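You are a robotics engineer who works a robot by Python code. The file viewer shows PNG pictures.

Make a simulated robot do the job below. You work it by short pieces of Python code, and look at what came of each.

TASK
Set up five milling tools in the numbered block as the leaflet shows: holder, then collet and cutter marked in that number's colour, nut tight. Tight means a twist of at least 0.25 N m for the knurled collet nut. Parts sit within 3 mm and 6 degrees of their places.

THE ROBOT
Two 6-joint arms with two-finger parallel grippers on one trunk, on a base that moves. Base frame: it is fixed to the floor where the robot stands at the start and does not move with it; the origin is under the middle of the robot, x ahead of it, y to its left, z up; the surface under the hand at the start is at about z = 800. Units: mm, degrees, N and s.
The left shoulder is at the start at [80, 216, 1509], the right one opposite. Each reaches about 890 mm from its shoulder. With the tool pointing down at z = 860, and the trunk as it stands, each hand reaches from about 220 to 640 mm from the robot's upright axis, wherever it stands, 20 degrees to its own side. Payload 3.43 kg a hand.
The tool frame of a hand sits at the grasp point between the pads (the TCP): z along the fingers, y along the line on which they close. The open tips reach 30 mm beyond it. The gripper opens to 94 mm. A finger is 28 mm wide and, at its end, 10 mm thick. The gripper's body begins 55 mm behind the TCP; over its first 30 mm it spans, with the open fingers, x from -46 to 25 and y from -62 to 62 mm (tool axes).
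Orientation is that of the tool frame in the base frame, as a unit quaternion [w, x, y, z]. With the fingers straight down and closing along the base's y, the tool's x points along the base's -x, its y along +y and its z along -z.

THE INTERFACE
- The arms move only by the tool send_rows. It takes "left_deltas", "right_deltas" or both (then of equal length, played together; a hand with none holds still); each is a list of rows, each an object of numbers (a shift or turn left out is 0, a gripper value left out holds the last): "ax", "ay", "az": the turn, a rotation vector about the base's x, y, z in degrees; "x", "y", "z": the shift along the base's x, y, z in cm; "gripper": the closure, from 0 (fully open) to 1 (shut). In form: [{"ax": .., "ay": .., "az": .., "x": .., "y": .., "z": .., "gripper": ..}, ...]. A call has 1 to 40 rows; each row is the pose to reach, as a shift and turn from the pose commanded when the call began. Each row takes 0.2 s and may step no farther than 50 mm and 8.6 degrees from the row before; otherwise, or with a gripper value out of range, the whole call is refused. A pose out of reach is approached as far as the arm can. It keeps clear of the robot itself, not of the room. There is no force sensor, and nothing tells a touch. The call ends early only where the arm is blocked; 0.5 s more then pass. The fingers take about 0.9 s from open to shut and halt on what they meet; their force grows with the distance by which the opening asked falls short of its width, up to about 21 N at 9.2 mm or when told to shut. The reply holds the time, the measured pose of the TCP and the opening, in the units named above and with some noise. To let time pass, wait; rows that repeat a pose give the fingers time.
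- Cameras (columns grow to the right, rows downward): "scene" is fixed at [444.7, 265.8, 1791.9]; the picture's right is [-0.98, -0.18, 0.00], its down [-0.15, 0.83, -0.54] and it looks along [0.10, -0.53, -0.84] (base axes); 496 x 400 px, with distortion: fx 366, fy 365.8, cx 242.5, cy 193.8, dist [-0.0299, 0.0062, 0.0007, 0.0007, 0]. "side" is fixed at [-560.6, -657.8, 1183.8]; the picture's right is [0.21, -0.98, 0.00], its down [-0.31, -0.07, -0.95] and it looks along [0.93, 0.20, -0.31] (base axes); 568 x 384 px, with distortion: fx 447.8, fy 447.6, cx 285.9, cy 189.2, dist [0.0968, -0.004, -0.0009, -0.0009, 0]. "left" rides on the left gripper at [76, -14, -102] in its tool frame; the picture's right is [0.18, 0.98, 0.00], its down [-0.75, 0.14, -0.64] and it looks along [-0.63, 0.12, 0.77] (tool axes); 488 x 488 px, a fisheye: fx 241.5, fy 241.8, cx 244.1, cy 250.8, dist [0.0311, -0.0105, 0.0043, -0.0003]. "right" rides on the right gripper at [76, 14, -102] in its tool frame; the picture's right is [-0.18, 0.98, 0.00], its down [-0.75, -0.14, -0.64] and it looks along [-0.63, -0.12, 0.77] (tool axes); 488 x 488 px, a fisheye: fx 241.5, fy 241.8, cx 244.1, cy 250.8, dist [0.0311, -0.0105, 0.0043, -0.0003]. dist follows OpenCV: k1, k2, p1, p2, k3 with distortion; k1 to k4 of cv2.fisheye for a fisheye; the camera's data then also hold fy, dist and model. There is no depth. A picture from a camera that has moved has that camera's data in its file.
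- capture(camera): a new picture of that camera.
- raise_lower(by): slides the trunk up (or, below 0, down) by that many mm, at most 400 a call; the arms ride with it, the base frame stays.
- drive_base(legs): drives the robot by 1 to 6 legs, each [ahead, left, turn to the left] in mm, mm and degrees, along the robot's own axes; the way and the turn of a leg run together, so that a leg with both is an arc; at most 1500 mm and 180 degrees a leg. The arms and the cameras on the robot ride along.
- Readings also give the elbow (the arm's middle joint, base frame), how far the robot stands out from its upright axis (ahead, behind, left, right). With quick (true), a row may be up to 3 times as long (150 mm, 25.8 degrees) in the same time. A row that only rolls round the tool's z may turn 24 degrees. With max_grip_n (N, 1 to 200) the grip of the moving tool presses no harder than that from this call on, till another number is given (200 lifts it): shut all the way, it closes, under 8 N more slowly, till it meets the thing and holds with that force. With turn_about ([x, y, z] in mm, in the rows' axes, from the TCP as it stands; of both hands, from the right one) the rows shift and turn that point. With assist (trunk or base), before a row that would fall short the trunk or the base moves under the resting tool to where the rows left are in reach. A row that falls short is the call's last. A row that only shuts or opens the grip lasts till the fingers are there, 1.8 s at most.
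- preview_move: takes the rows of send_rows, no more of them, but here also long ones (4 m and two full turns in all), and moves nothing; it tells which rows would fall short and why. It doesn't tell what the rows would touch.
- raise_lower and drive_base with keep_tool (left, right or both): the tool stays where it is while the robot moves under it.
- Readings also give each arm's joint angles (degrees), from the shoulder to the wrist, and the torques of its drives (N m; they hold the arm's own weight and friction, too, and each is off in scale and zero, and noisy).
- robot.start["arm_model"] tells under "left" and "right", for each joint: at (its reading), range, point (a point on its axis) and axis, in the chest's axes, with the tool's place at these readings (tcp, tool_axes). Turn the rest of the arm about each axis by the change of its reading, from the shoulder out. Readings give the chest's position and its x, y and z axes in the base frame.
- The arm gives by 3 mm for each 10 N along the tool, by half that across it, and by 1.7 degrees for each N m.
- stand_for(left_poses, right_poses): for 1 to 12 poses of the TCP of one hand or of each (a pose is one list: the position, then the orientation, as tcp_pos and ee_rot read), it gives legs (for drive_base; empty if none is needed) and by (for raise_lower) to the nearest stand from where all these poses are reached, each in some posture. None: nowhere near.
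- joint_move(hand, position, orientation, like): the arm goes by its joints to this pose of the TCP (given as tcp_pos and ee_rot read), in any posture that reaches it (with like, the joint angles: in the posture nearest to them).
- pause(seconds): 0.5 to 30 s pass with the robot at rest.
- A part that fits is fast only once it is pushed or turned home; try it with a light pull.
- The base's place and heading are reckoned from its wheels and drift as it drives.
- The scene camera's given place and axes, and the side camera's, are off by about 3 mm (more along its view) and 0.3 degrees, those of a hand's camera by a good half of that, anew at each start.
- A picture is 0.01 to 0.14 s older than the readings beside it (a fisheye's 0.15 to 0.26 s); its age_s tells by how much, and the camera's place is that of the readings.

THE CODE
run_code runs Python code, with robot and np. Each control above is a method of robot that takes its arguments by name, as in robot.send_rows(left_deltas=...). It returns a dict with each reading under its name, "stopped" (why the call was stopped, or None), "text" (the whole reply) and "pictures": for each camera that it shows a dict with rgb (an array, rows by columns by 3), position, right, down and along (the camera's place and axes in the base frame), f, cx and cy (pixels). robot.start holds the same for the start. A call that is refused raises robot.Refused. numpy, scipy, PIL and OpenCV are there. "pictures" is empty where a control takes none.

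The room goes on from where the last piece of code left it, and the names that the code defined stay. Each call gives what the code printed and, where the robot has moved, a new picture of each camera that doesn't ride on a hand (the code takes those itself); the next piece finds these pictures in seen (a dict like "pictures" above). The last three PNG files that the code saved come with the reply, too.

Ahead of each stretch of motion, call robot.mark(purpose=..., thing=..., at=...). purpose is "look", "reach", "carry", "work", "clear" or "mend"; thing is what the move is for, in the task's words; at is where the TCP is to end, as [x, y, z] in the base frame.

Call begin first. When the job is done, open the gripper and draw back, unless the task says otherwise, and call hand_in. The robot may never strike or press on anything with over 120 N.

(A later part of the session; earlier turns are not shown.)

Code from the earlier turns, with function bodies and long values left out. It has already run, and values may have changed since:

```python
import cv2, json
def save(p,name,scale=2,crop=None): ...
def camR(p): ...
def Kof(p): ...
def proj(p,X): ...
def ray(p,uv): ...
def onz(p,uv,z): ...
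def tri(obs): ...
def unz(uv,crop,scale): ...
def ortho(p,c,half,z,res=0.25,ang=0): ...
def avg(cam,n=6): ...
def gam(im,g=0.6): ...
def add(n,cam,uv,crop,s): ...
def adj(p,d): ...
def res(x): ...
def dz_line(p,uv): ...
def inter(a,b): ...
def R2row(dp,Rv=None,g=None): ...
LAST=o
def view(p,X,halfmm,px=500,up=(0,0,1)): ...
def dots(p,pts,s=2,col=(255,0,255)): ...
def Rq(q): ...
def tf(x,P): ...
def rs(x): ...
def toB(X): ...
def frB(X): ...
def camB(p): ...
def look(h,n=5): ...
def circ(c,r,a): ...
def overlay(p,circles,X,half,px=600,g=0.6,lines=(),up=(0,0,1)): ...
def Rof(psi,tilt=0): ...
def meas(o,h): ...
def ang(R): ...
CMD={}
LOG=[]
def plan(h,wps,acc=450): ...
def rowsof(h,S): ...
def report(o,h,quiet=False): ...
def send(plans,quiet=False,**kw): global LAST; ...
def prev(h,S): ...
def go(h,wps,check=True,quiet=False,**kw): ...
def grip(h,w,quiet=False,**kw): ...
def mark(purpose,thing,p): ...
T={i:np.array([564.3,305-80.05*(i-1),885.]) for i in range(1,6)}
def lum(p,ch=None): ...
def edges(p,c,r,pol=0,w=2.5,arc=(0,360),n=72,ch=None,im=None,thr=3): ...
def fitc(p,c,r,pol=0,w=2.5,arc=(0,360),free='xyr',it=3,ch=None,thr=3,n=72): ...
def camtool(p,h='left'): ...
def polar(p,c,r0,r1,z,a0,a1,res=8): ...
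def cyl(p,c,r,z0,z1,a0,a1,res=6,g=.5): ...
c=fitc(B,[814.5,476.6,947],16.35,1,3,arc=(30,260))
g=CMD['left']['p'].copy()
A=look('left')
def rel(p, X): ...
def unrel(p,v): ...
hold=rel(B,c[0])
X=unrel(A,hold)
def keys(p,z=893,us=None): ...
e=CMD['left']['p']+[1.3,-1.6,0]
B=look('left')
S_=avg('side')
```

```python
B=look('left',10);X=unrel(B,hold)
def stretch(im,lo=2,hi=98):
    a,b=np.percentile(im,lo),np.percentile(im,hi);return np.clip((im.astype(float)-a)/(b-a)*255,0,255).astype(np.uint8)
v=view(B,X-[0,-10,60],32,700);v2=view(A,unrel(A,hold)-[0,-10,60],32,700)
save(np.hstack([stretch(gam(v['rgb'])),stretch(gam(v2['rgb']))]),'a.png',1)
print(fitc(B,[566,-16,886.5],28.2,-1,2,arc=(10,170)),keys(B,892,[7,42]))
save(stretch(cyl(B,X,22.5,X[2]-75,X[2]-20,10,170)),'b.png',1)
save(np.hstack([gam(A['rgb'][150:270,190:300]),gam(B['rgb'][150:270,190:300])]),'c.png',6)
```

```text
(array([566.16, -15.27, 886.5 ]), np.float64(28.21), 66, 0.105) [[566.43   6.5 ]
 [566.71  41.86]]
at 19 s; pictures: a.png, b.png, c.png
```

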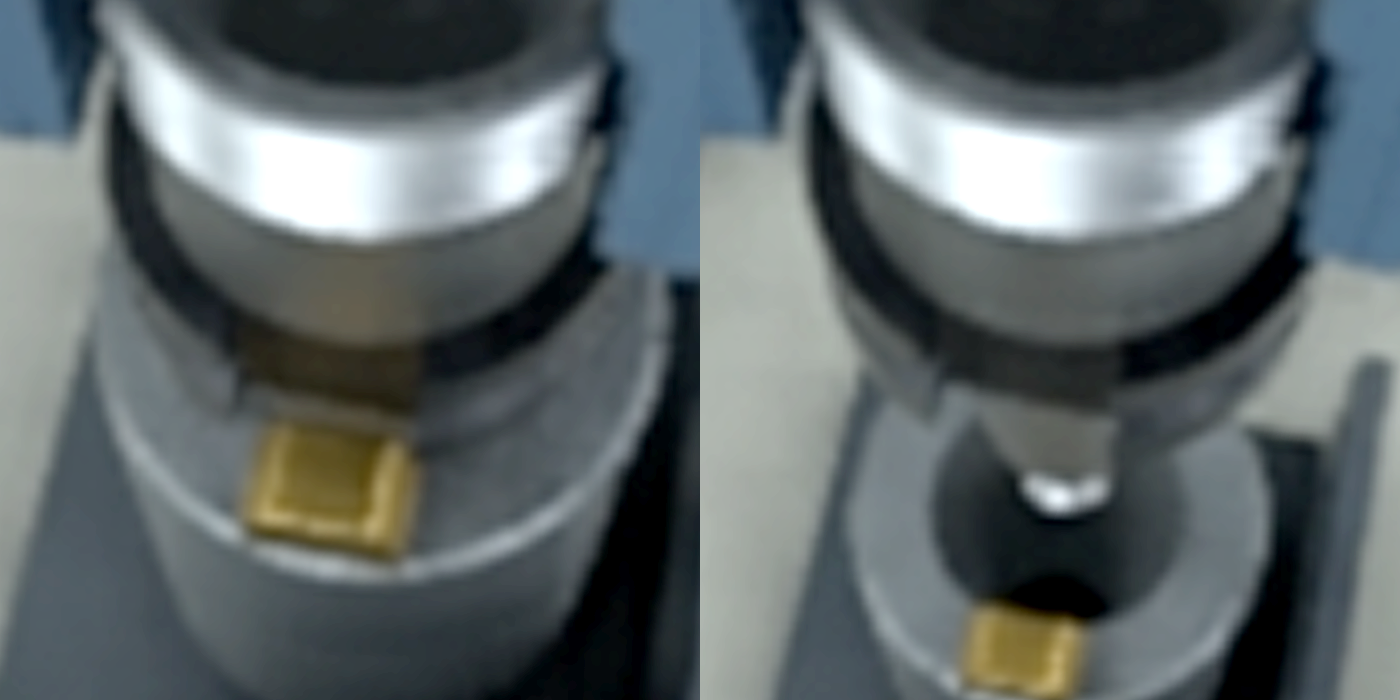

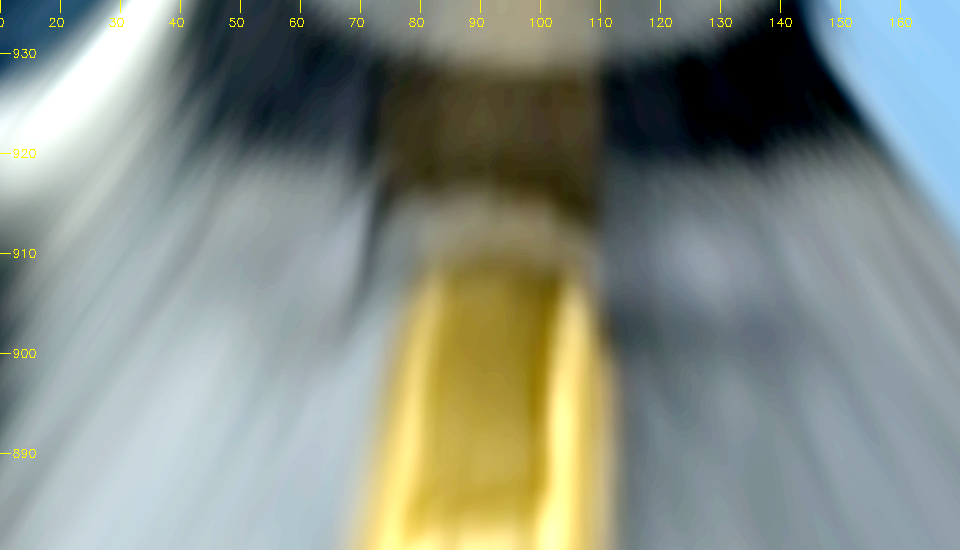

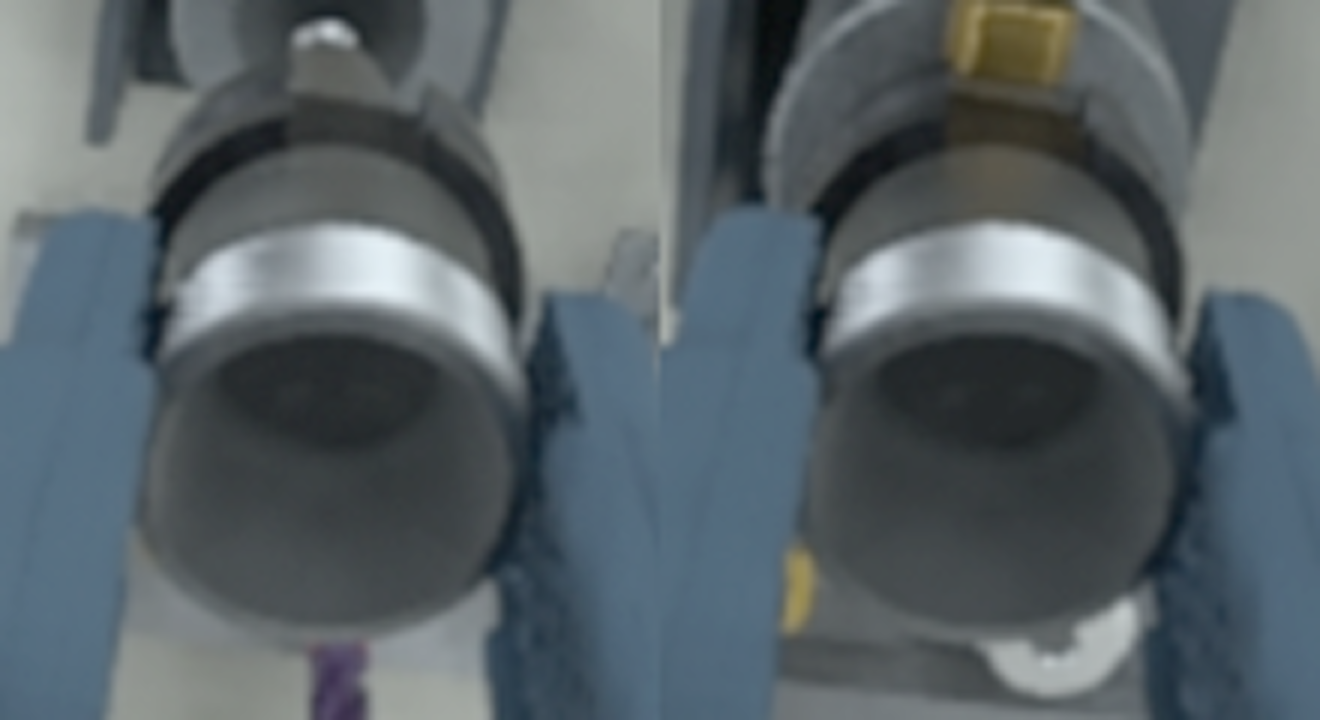

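```python
e=CMD['left']['p']+[-1.3,0.8,0]
mark('mend','holder onto the keys of T5',e)
go('left',[dict(p=[e[0],e[1],962],psi=-90.5,v=40,r=0),dict(z=952,v=20)])
B=look('left');print(camtool(B),B['position'],unrel(B,hold))
X=unrel(B,hold);v=view(B,X-[0,-10,50],36,700);save(stretch(gam(v['rgb'])),'a.png',1)
print(fitc(B,[566,-16,886.5],28.2,-1,2,arc=(10,170)),keys(B,892,[7,42]))
```

```text
left t=20.1 cmd [564.6 -17.2 952. ] -90.5 0.0 | err [-0.11 -0.1   9.9 ] [-0.13  0.24  0.27] w 38.1 tq [-1.87, 8.64, 0.22, 4.24, 0.61, 0.78, -0.02] S 1509.0 
(array([  77.  ,  -12.93, -111.7 ]), array([ 0.22, -0.12, -0.23])) [ 552.34   59.91 1063.7 ] [566.07 -15.3  956.3 ]
(array([567.02, -15.02, 886.5 ]), np.float64(28.22), 63, 0.088) [[567.29   6.65]
 [567.29  42.38]]
at 20 s; pictures: scene, side, a.png
```

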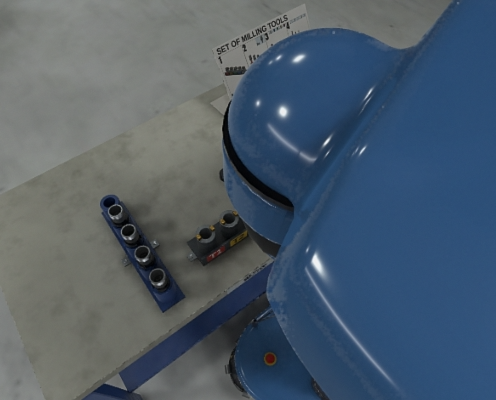

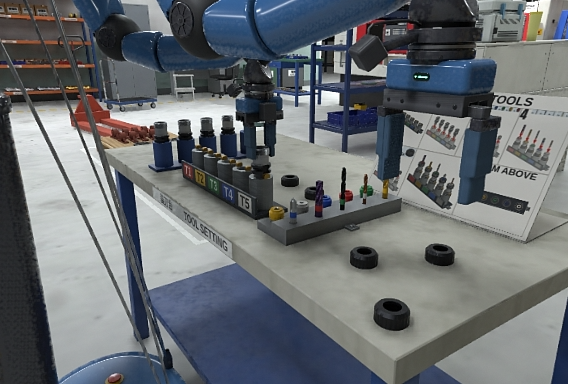

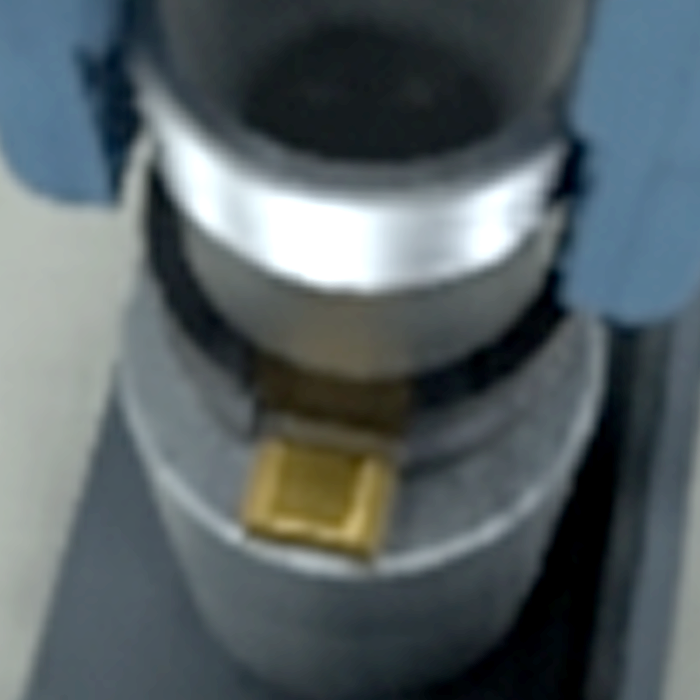

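```python
B=look('left',12);X=unrel(B,hold)
def grid(im,c,half,res,step=5):
    im=np.ascontiguousarray(im)
    for t in np.arange(np.ceil((c[0]-half)/step)*step,c[0]+half,step):
        x=int((t-c[0]+half)/res);cv2.line(im,(x,0),(x,10),(255,255,0),1);cv2.putText(im,str(int(t)),(x-12,24),0,.4,(255,255,0),1)
    for t in np.arange(np.ceil((c[1]-half)/step)*step,c[1]+half,step):
        y=int((c[1]+half-t)/res);cv2.line(im,(0,y),(10,y),(255,255,0),1);cv2.putText(im,str(int(t)),(12,y+4),0,.4,(255,255,0),1)
    return im
save(np.hstack([grid(stretch(gam(ortho(B,(567,5),20,896.5,.06))),(567,5),20,.06),grid(stretch(gam(ortho(B,(567,42),20,892,.06))),(567,42),20,.06)]),'a.png',1)
S_=avg('side',16);save(stretch(gam(S_['rgb'][145:195,240:285],.7)),'c.png',18)
```

```text
at 20 s; pictures: a.png, c.png
```

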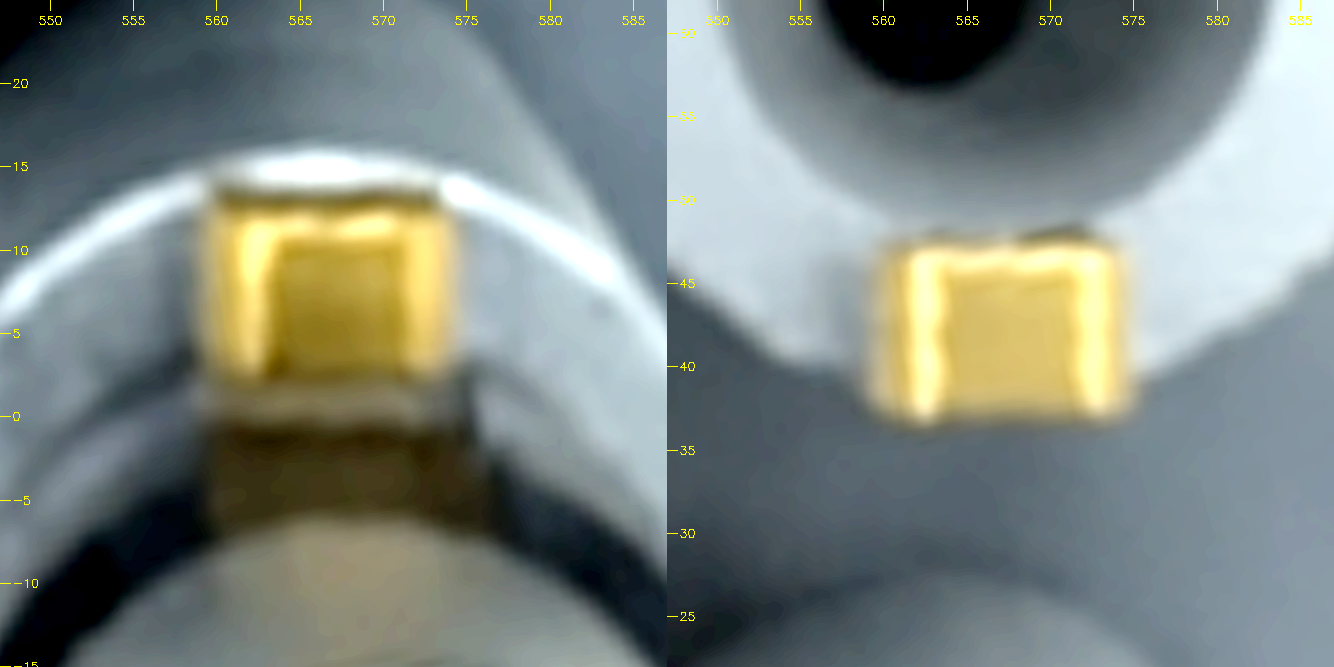

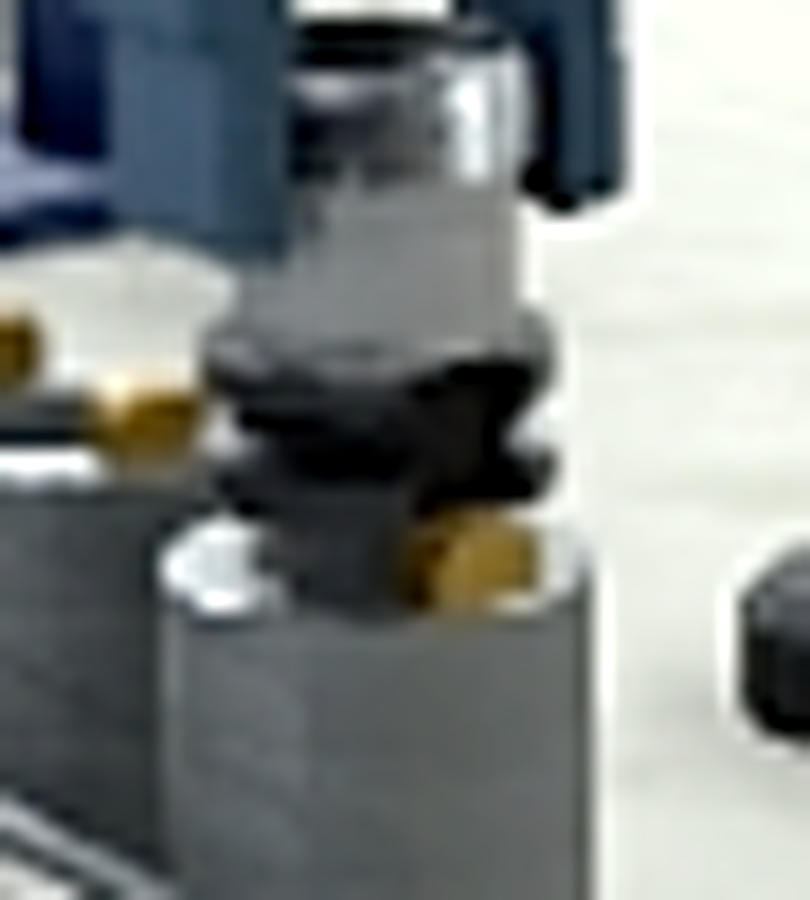

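```python
e=np.array([565.2,-17.4,957])
mark('work','holder onto the keys of T5',e)
go('left',[dict(p=e,v=40,r=0),dict(psi=-86.5,v=40)])
B2=look('left');print(camtool(B2),unrel(B2,hold))
if camtool(B2)[0][2]<-105.5:
    go('left',[dict(psi=-94.5,v=40)])
    B3=look('left');print(camtool(B3),unrel(B3,hold))
    save(np.hstack([grid(stretch(gam(ortho(p,(567,0),28,896.5,.08))),(567,0),28,.08) for p in (B2,B3)]),'a.png',1)
```

```text
left t=21.2 cmd [565.2 -17.4 957. ] -86.5 0.0 | err [-0.78  0.17  5.  ] [-0.34  0.1  -0.05] w 38.1 tq [-1.3, 13.59, 0.4, 8.39, 0.3, 0.42, 0.11] S 1508.8 
(array([  77.18,  -13.86, -107.1 ]), array([ 0.12,  0.25, -0.15])) [564.73 -15.28 956.56]
left t=22.7 cmd [565.2 -17.4 957. ] -94.5 0.0 | err [1.01 0.9  3.6 ] [0.17 0.27 0.39] w 38.1 tq [-3.3, 12.13, 0.66, 7.96, 0.68, 0.0, -0.06] S 1508.8 
(array([  77.22,  -14.49, -106.3 ]), array([ 0.35, -0.28,  0.01])) [565.63 -15.47 956.07]
at 23 s; pictures: scene, side, a.png
```

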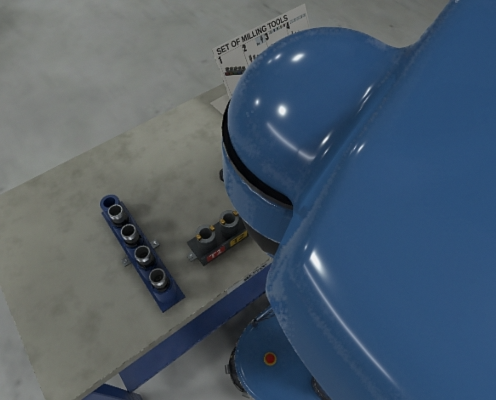

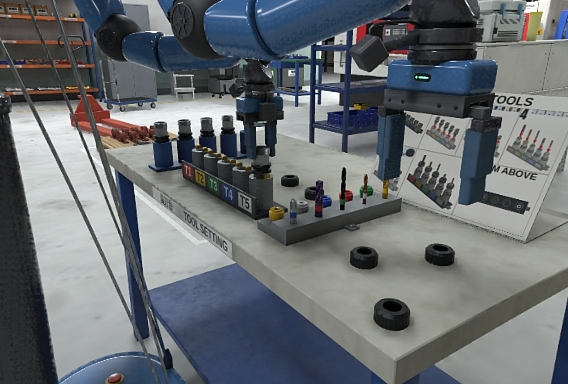

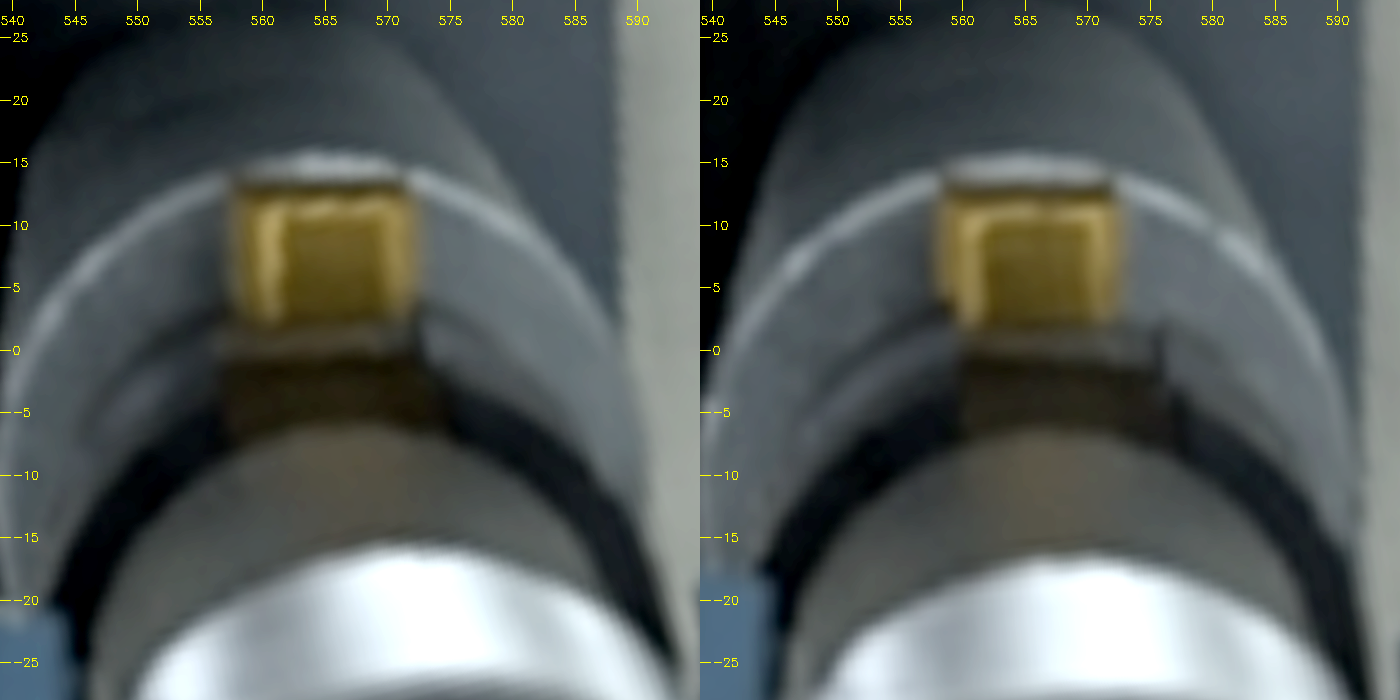

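```python
e=np.array([565.0,-15.2,963])
mark('mend','holder onto the keys of T5',[565,-15.2,952])
go('left',[dict(z=963,psi=-91,v=40,r=0),dict(p=e,psi=-89.5,v=20,r=0),dict(z=952,v=20)])
B=look('left');print(camtool(B),unrel(B,hold))
save(grid(stretch(gam(ortho(B,(567,0),28,890,.08))),(567,0),28,.08),'a.png',1)
```

```text
left t=24.7 cmd [565.  -15.2 952. ] -89.5 0.0 | err [-0.28 -1.75  8.4 ] [-0.36  0.11 -0.05] w 38.1 tq [0.15, 10.08, 0.57, 5.28, -0.38, 0.22, 0.07] S 1509.3 
(array([  74.71,  -13.44, -110.7 ]), array([ 0.13,  0.2 , -0.18])) [565.19 -15.54 955.18]
at 25 s; pictures: scene, side, a.png
```

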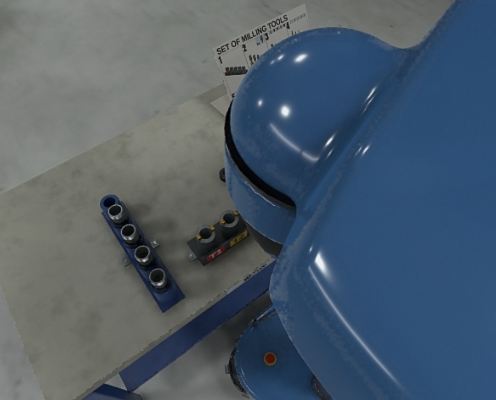

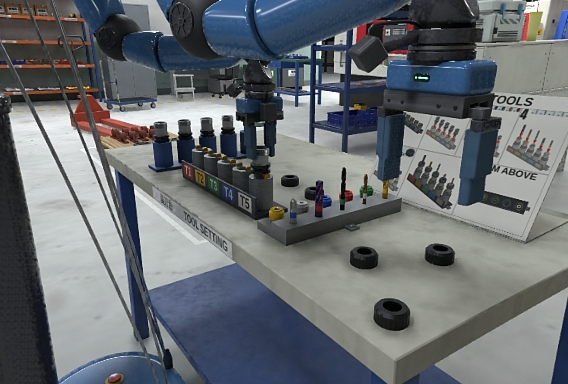

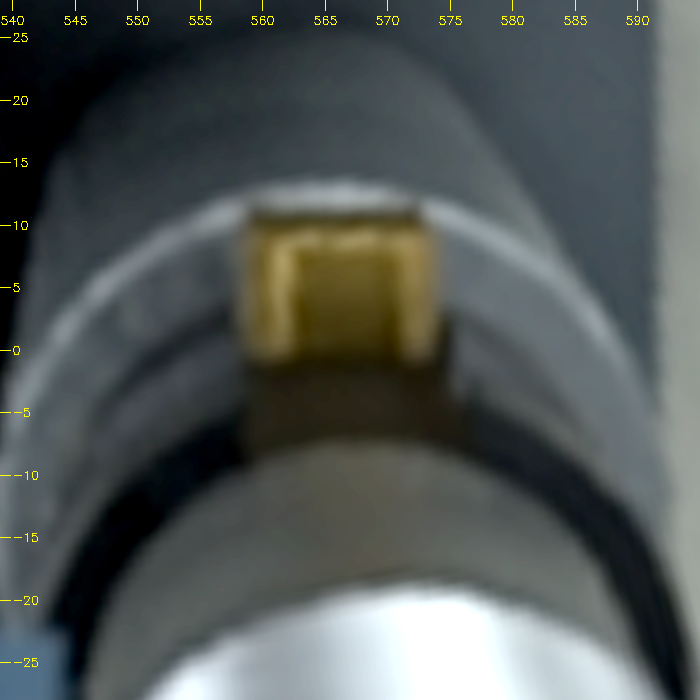

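```python
save(np.hstack([gam(p['rgb'][140:270,190:300],.5) for p in (A,B3,B)]),'a.png',4.5)
S2=avg('side',16);save(np.hstack([stretch(gam(p['rgb'][135:215,235:290],.7)) for p in (S_,S2)]),'c.png',12)
for l in LOG[-7:]: print(l[4]['left_joint angles'],l[4]['left_joint torques'])
```

```text
[11.4, 47.6, 0.0, 24.1, -0.1, -71.7, -47.6] [-1.21, 19.04, 0.43, 7.61, 0.38, 0.15, -0.05]
[-50.6, 21.0, 0.0, 86.8, -0.3, -107.6, -41.8] [-0.41, 17.05, 0.66, 10.99, 0.32, 0.02, -0.02]
[-50.3, 21.0, 0.0, 72.4, -0.1, -93.5, -42.5] [-2.98, 9.55, 0.42, 4.98, 0.85, 1.19, -0.06]
[-50.5, 20.3, 0.0, 73.4, -0.1, -93.5, -41.8] [-1.87, 8.64, 0.22, 4.24, 0.61, 0.78, -0.02]
[-50.4, 20.3, 0.0, 73.5, 0.1, -93.8, -38.2] [-1.3, 13.59, 0.4, 8.39, 0.3, 0.42, 0.11]
[-50.4, 20.2, 0.0, 73.8, 0.0, -93.5, -45.6] [-3.3, 12.13, 0.66, 7.96, 0.68, 0.0, -0.06]
[-50.2, 20.4, 0.0, 73.2, 0.1, -93.7, -41.3] [0.15, 10.08, 0.57, 5.28, -0.38, 0.22, 0.07]
at 25 s; pictures: a.png, c.png
```

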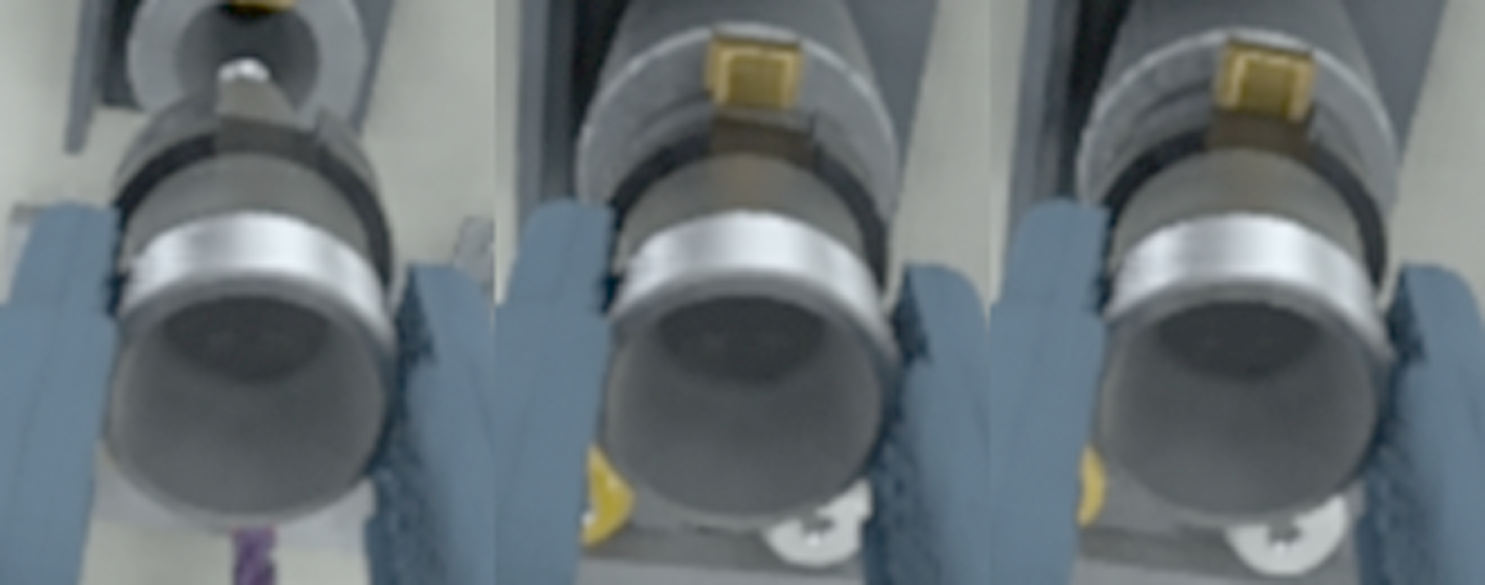

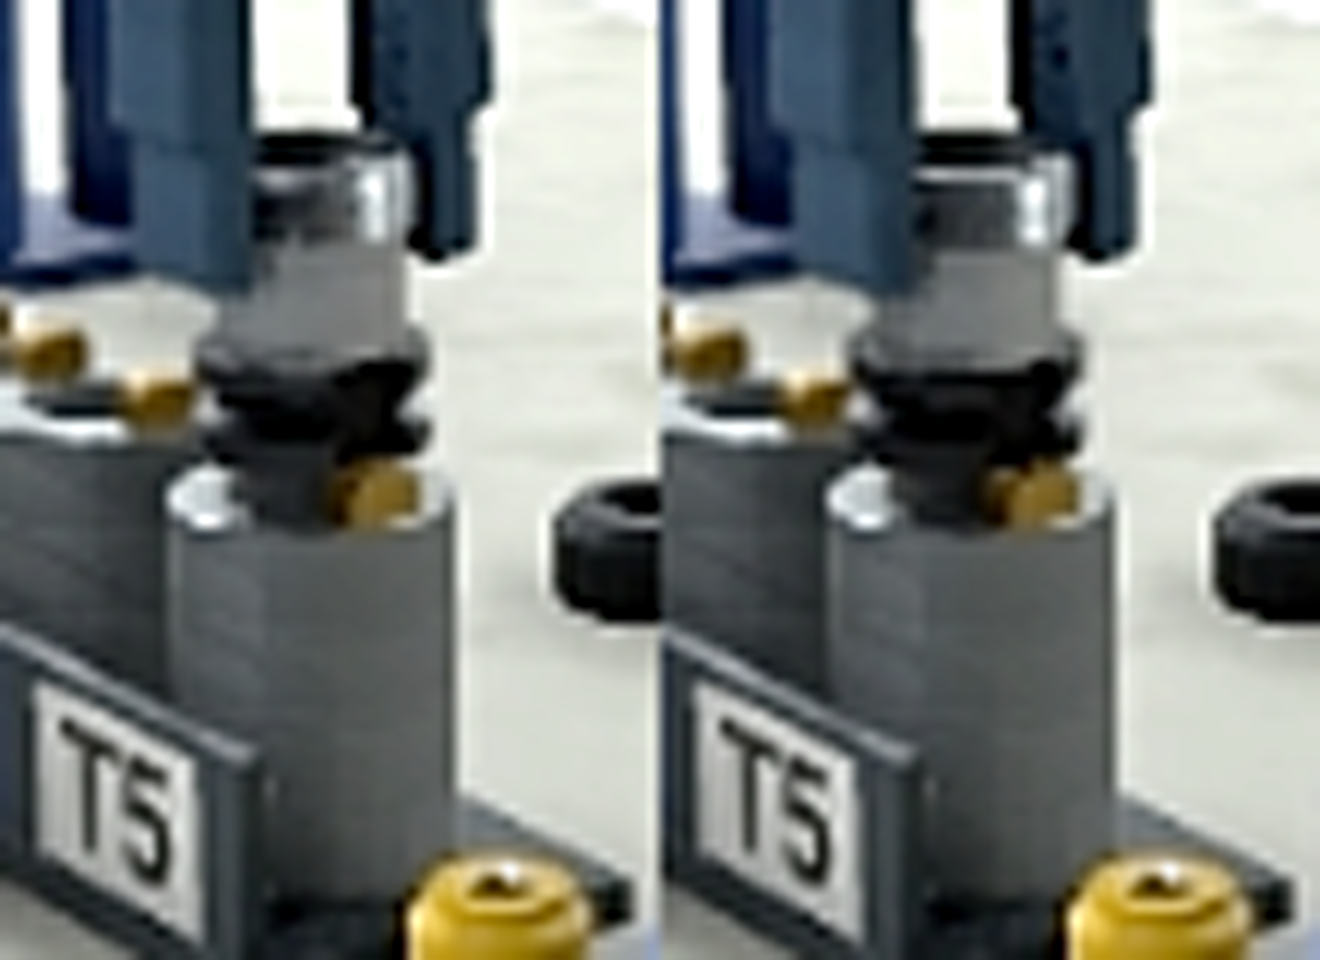

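```python
def rowsS(h,L):
    c=CMD[h];cur=np.r_[c['p'],c['psi'],c['tilt'],c['w']];out=[]
    for w in L:
        cur=cur.copy()
        if 'p' in w: cur[:3]=w['p']
        if 'dp' in w: cur[:3]+=w['dp']
        if 'z' in w: cur[2]=w['z']
        for i,k in ((3,'psi'),(4,'tilt'),(5,'w')):
            if k in w: cur[i]=w[k]
        out.append(cur)
    return np.array(out)
mark('mend','holder onto the keys of T5',[565,-16.5,958])
send({'left':rowsS('left',[dict(z=956),dict(z=958.5),dict(dp=[0,-.35,0],psi=-89.2),dict(dp=[0,-.35,0],psi=-89),dict(dp=[0,-.3,0]),dict(dp=[0,-.3,0])])})
B=look('left');print(camtool(B),unrel(B,hold),LAST['left_joint angles'])
save(grid(stretch(gam(ortho(B,(567,0),28,896.5,.08))),(567,0),28,.08),'a.png',1)
```

```text
left t=26.0 cmd [565.  -16.5 958.5] -89.0 0.0 | err [ 0.01 -0.18  2.  ] [-0.25  0.21 -0.09] w 38.1 tq [-1.89, 14.67, 0.46, 9.11, 0.02, -0.13, 0.05] S 1507.7 
(array([  76.28,  -13.18, -104.6 ]), array([ 0.23,  0.24, -0.01])) [565.36 -15.47 955.71] [-50.2, 20.1, 0.0, 73.8, 0.2, -93.8, -40.7]
at 26 s; pictures: scene, side, a.png
```

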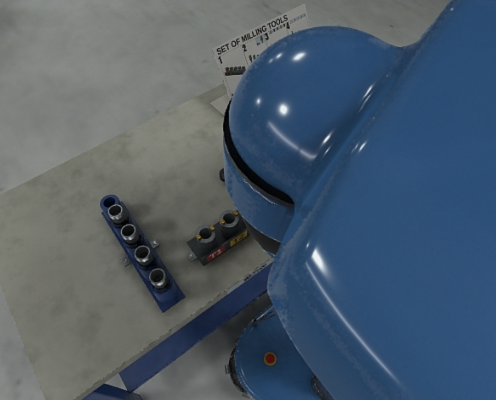

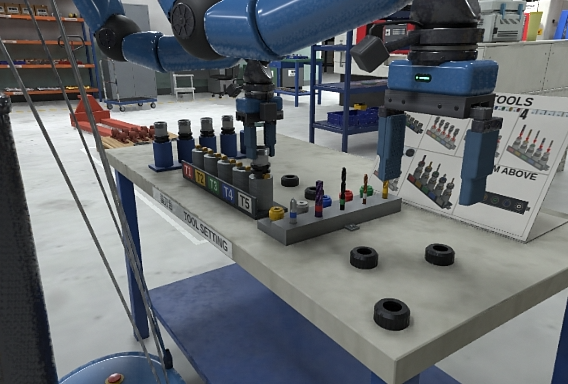

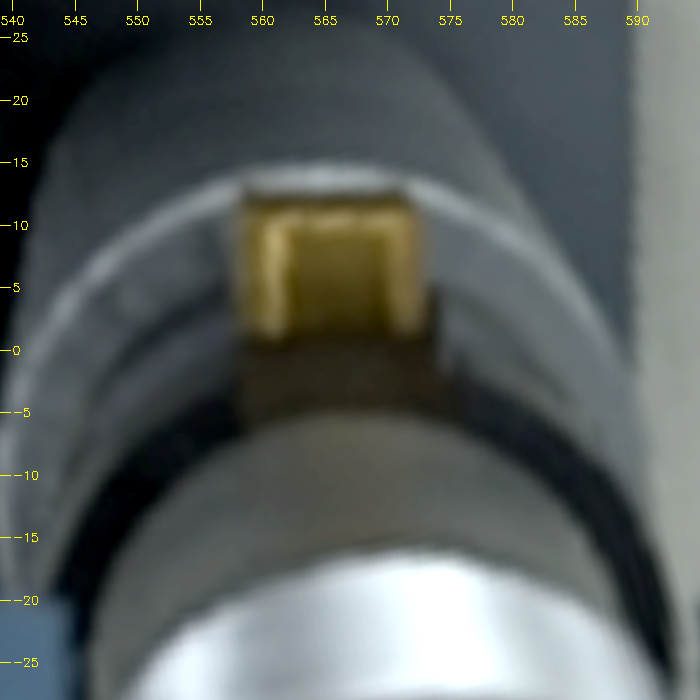

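```python
B6=look('left',12)
for nm,p in (('s3',B2),('s4',B3),('s6',B6)):
    X=unrel(p,hold)
    t4=fitc(p,[566,64,886.5],17.3,1,3,free='xyz')
    t5=fitc(p,[566,-16,886.5],28.2,-1,2,arc=(0,180),free='xy')
    t5z=fitc(p,[t5[0][0],t5[0][1],t4[0][2]],28.2,-1,2,arc=(0,180),free='xy')
    bd=fitc(p,X-[0,1.4,44],18.3,-1,2,arc=(35,165),free='xy',thr=1.5)
    ns=fitc(p,X-[0,1.4,17],19.8,-1,2,arc=(35,165),free='xy',thr=1.5)
    print(nm,'camz-pot',p['position'][2]-t4[0][2],'t4',t4,'t5',t5z,'\n   body',bd,'nose',ns)
p=B6;X=unrel(p,hold)
save(overlay(p,[(t5z[0],28.2),(bd[0],18.3),(bd[0],23),(bd[0]-[0,0,17],23),(ns[0],19.8),(ns[0]+[0,0,15],19.8),(ns[0]+[0,0,15],16.35)],X-[0,0,35],42,1000,g=.5),'a.png',1)
```

```text
s3 camz-pot 175.790305517693 t4 (array([563.99,  64.9 , 888.31]), 17.3, 68, 0.05) t5 (array([565.59, -14.69, 888.31]), 28.2, 59, 0.093) 
   body (array([565.41, -18.08, 912.56]), 18.3, 72, 0.108) nose (array([565.36, -16.73, 939.56]), 19.8, 63, 0.077)
s4 camz-pot 175.81870051498572 t4 (array([565.83,  64.48, 887.48]), 17.3, 67, 0.081) t5 (array([565.39, -15.15, 887.48]), 28.2, 69, 0.1) 
   body (array([566.05, -18.49, 912.07]), 18.3, 72, 0.149) nose (array([566.1 , -17.03, 939.07]), 19.8, 61, 0.09)
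s6 camz-pot 175.16582057133394 t4 (array([565.46,  63.82, 887.93]), 17.3, 62, 0.024) t5 (array([565.56, -15.76, 887.93]), 28.2, 59, 0.102) 
   body (array([565.89, -17.41, 911.71]), 18.3, 72, 0.126) nose (array([565.91, -17.14, 938.71]), 19.8, 65, 0.103)
at 26 s; pictures: a.png
```

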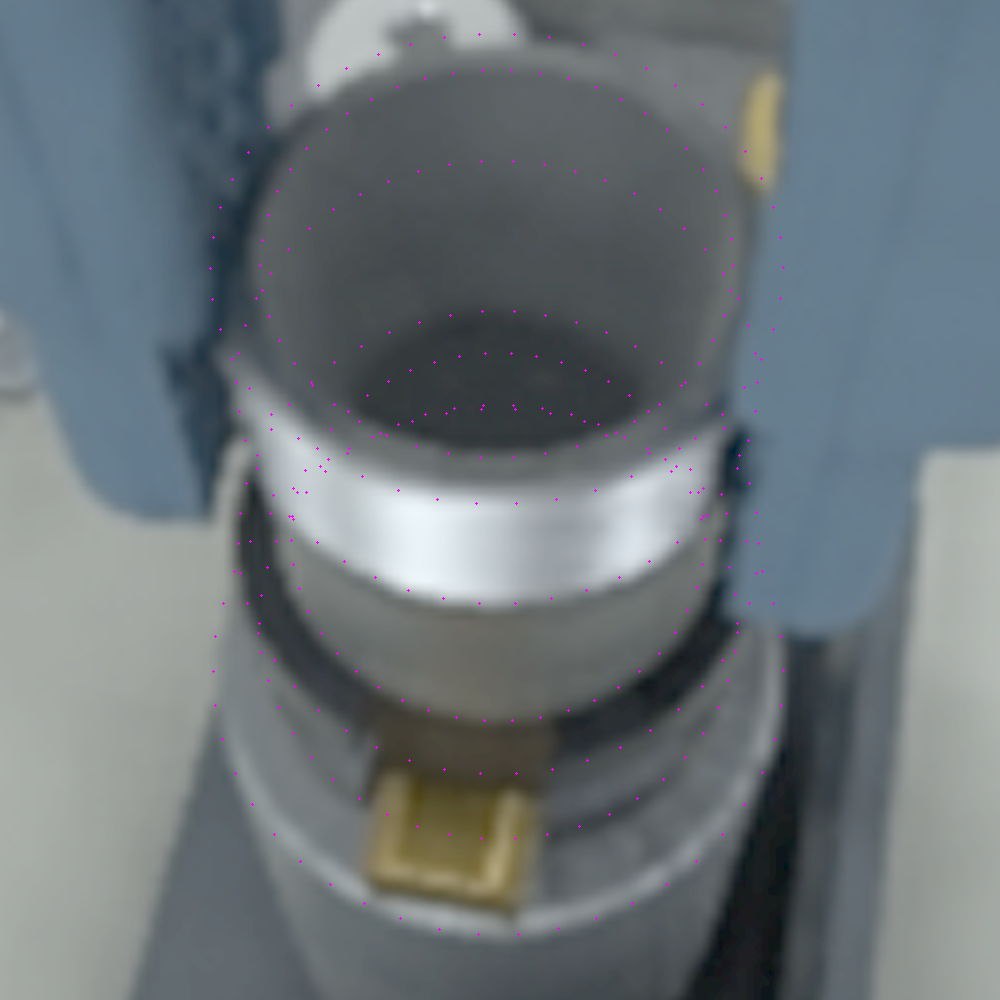

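```python
mark('mend','holder onto the keys of T5',[564.8,-16.9,962.5])
send({'left':rowsS('left',[dict(z=961.5),dict(p=[564.8,-16.9,962.5])])})
def hstate(p,pot,show=True):
    X=unrel(p,hold)
    t5=fitc(p,[pot[0],pot[1],887.7],28.2,-1,2.5,arc=(0,180),free='xy')
    bd=fitc(p,X-[0,1.4,44],18.3,-1,2,arc=(35,165),free='xy',thr=1.5)
    ns=fitc(p,X-[0,1.4,17],19.8,-1,2,arc=(35,165),free='xy',thr=1.5)
    print('pot',t5[0],'body-pot',bd[0]-t5[0],'nose-pot',ns[0]-t5[0])
    return grid(stretch(gam(ortho(p,t5[0]+[0,15,0],28,896.5,.08))),t5[0]+[0,15,0],28,.08)
B=look('left',10);print(camtool(B));save(hstate(B,[565.5,-15.5]),'a.png',1)
```

```text
left t=26.7 cmd [564.8 -16.9 962.5] -89.0 0.0 | err [0.21 0.36 0.2 ] [-0.24 -0.09 -0.21] w 38.1 tq [-1.69, 16.89, 0.77, 10.87, 0.22, -0.01, 0.01] S 1507.7 
(array([  78.09,  -12.91, -103.4 ]), array([-0.05,  0.27,  0.05]))
pot [565.57 -14.19 887.7 ] body-pot [ 0.09 -1.31 26.43] nose-pot [ 0.14 -0.98 53.43]
at 27 s; pictures: scene, side, a.png
```

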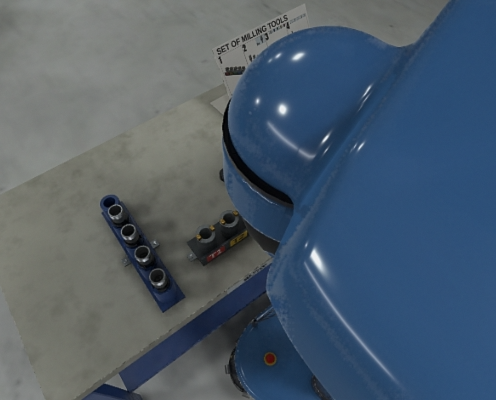

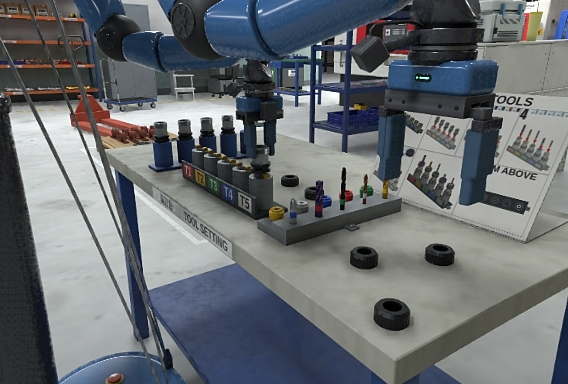

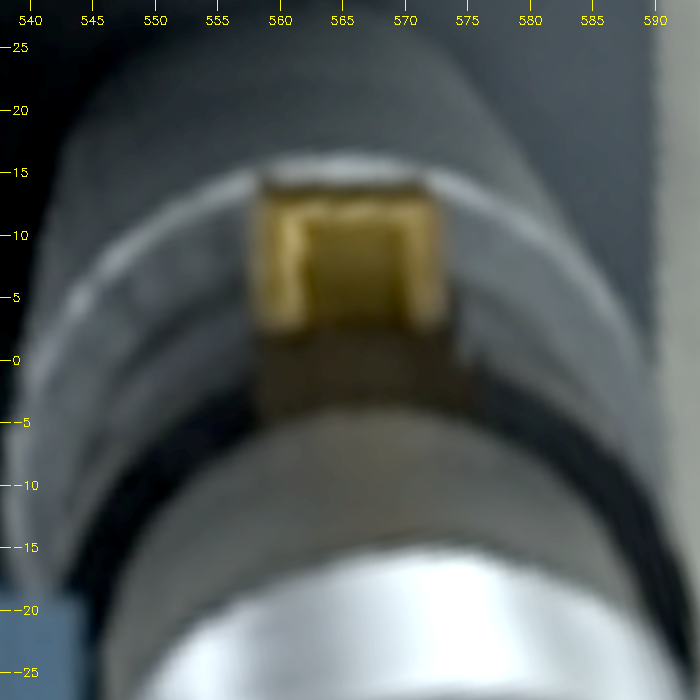

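```python
mark('mend','holder onto the keys of T5',[564.8,-18.0,962])
send({'left':rowsS('left',[dict(p=[564.8,-18.0,962.3],psi=-88.7)])})
B=look('left',10);print(camtool(B));save(hstate(B,[565.5,-15.5]),'a.png',1)
```

```text
left t=27.2 cmd [564.8 -18.  962.3] -88.7 0.0 | err [1.66 0.08 1.1 ] [-0.03  0.06 -0.15] w 38.1 tq [-1.17, 17.34, 0.73, 10.58, 0.3, -0.02, 0.03] S 1507.7 
(array([  77.1 ,  -11.88, -103.9 ]), array([-0.12,  0.18,  0.12]))
pot [566.99 -15.43 887.7 ] body-pot [-0.16 -1.9  26.64] nose-pot [-0.05 -1.62 53.64]
at 27 s; pictures: scene, side, a.png
```

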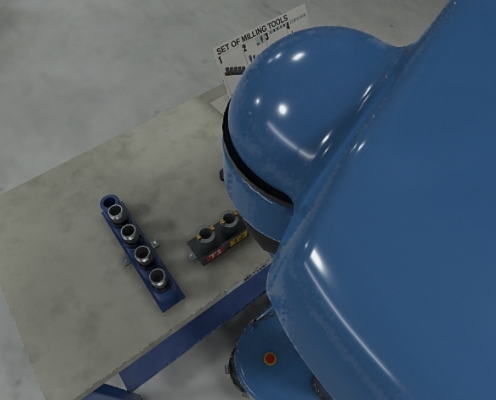

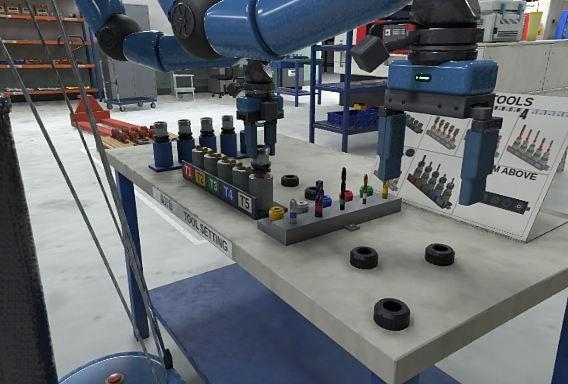

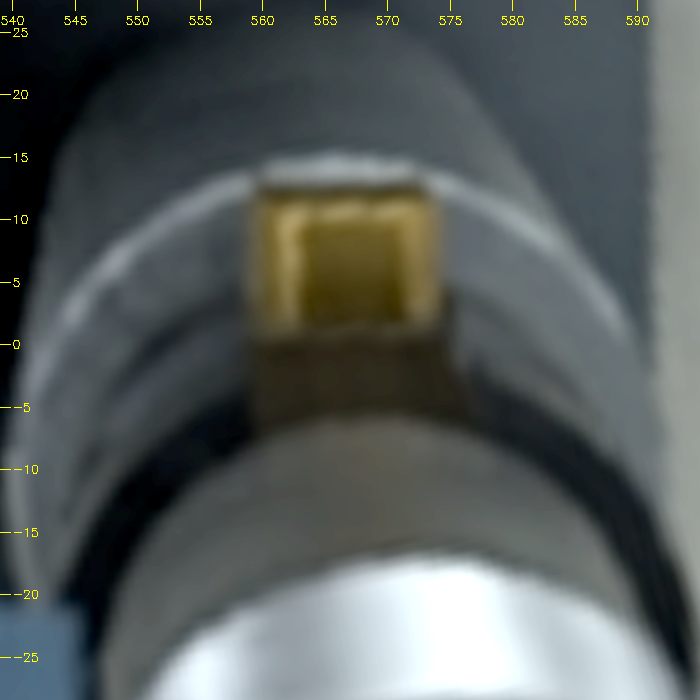

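```python
mark('carry','holder into T5',[564.9,-18.4,953])
send({'left':rowsS('left',[dict(p=[564.9,-18.4,962]),dict(z=960),dict(z=958),dict(z=955.5),dict(z=953)])})
B=look('left',10);print(camtool(B));save(hstate(B,[565.5,-15.5]),'a.png',1)
```

```text
left t=28.4 cmd [564.9 -18.4 953. ] -88.7 0.0 | err [0.64 0.43 8.6 ] [-0.03  0.21 -0.09] w 38.1 tq [-1.32, 11.13, 0.32, 5.23, 0.5, 0.9, 0.02] S 1509.0 
(array([  77.62,  -12.88, -111.7 ]), array([0.25, 0.09, 0.07]))
pot [566.37 -14.62 887.7 ] body-pot [ 0.1  -3.49 25.64] nose-pot [ 0.09 -3.03 52.64]
at 28 s; pictures: scene, side, a.png
```

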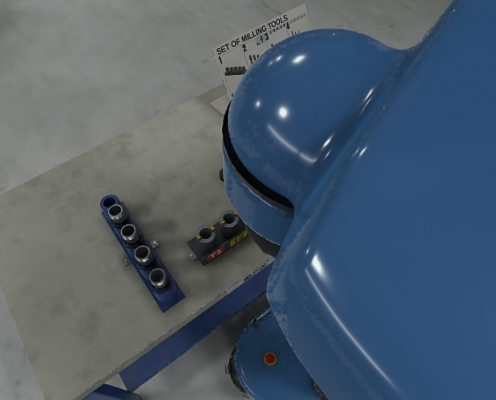

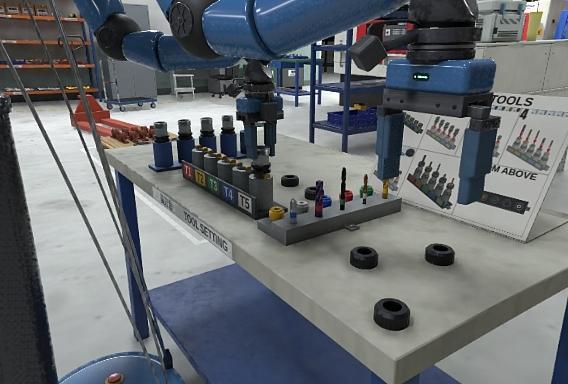

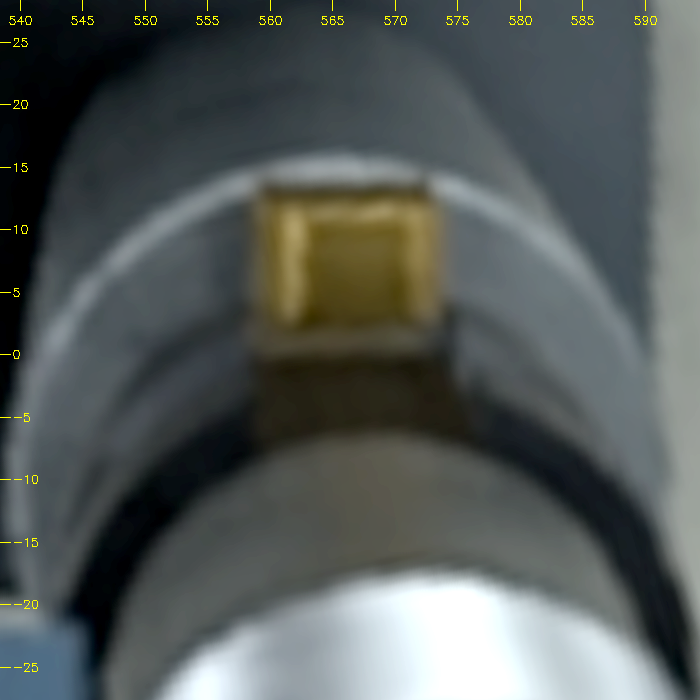

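```python
mark('mend','holder onto the keys of T5',[564.9,-16.8,958])
send({'left':rowsS('left',[dict(z=958),dict(z=961.3),dict(p=[564.9,-17.7,961]),dict(p=[564.9,-17.2,960.5]),dict(p=[564.9,-16.9,960]),dict(p=[564.9,-16.8,959]),dict(z=957)])})
B=look('left',10);print(camtool(B));save(hstate(B,[565.5,-15.5]),'a.png',1)
```

```text
left t=30.5 cmd [564.9 -16.8 957. ] -88.7 0.0 | err [0.82 0.53 1.2 ] [-0.03  0.06 -0.15] w 38.1 tq [-1.65, 15.5, 0.48, 9.98, 0.32, -0.18, 0.04] S 1507.8 
(array([  75.96,  -13.13, -104.8 ]), array([0.03, 0.16, 0.08]))
pot [565.73 -15.99 887.7 ] body-pot [ 0.33 -1.72 22.44] nose-pot [ 0.21 -1.3  49.44]
at 31 s; pictures: scene, side, a.png
```

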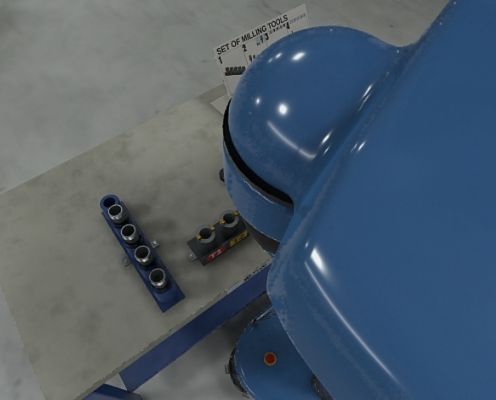

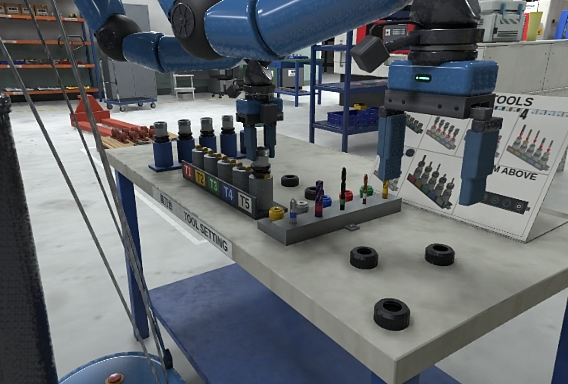

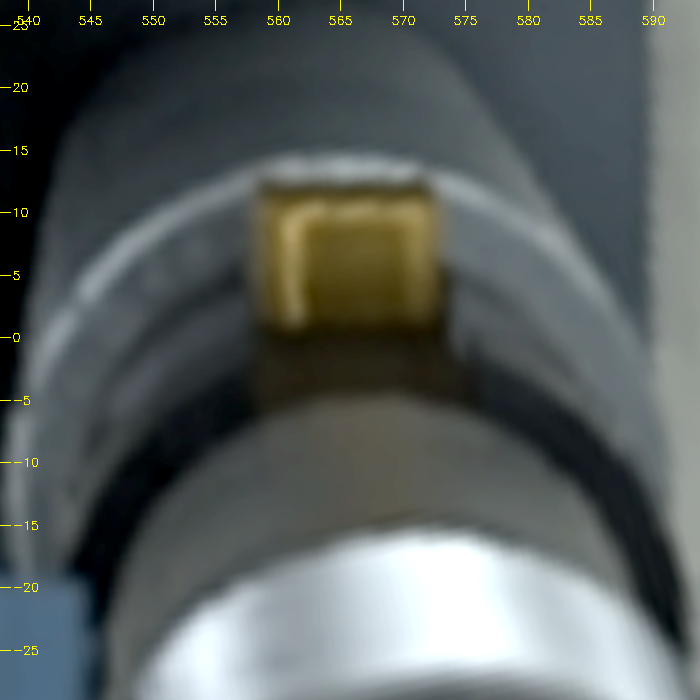

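```python
PICS={}
mark('work','press holder home in T5',[564.9,-16.9,948])
go('left',[dict(p=[564.8,-16.9,947],v=25)])
B=look('left',10);PICS['T5seat']=B;print(camtool(B));save(hstate(B,[565.5,-15.5]),'a.png',1)
S2=avg('side',10);save(stretch(gam(S2['rgb'][135:215,235:290],.7)),'c.png',10)
```

```text
left t=31.4 cmd [564.8 -16.9 947. ] -88.7 0.0 | err [0.41 0.   4.2 ] [-0.03  0.3   0.12] w 38.1 tq [-1.52, 12.36, 0.29, 7.48, 0.59, -0.3, 0.0] S 1508.8 
(array([  77.56,  -13.31, -106.9 ]), array([0.37, 0.12, 0.1 ]))
pot [565.53 -15.15 887.7 ] body-pot [ 0.45 -2.02 15.  ] nose-pot [ 0.26 -1.29 42.  ]
at 31 s; pictures: scene, side, a.png, c.png
```

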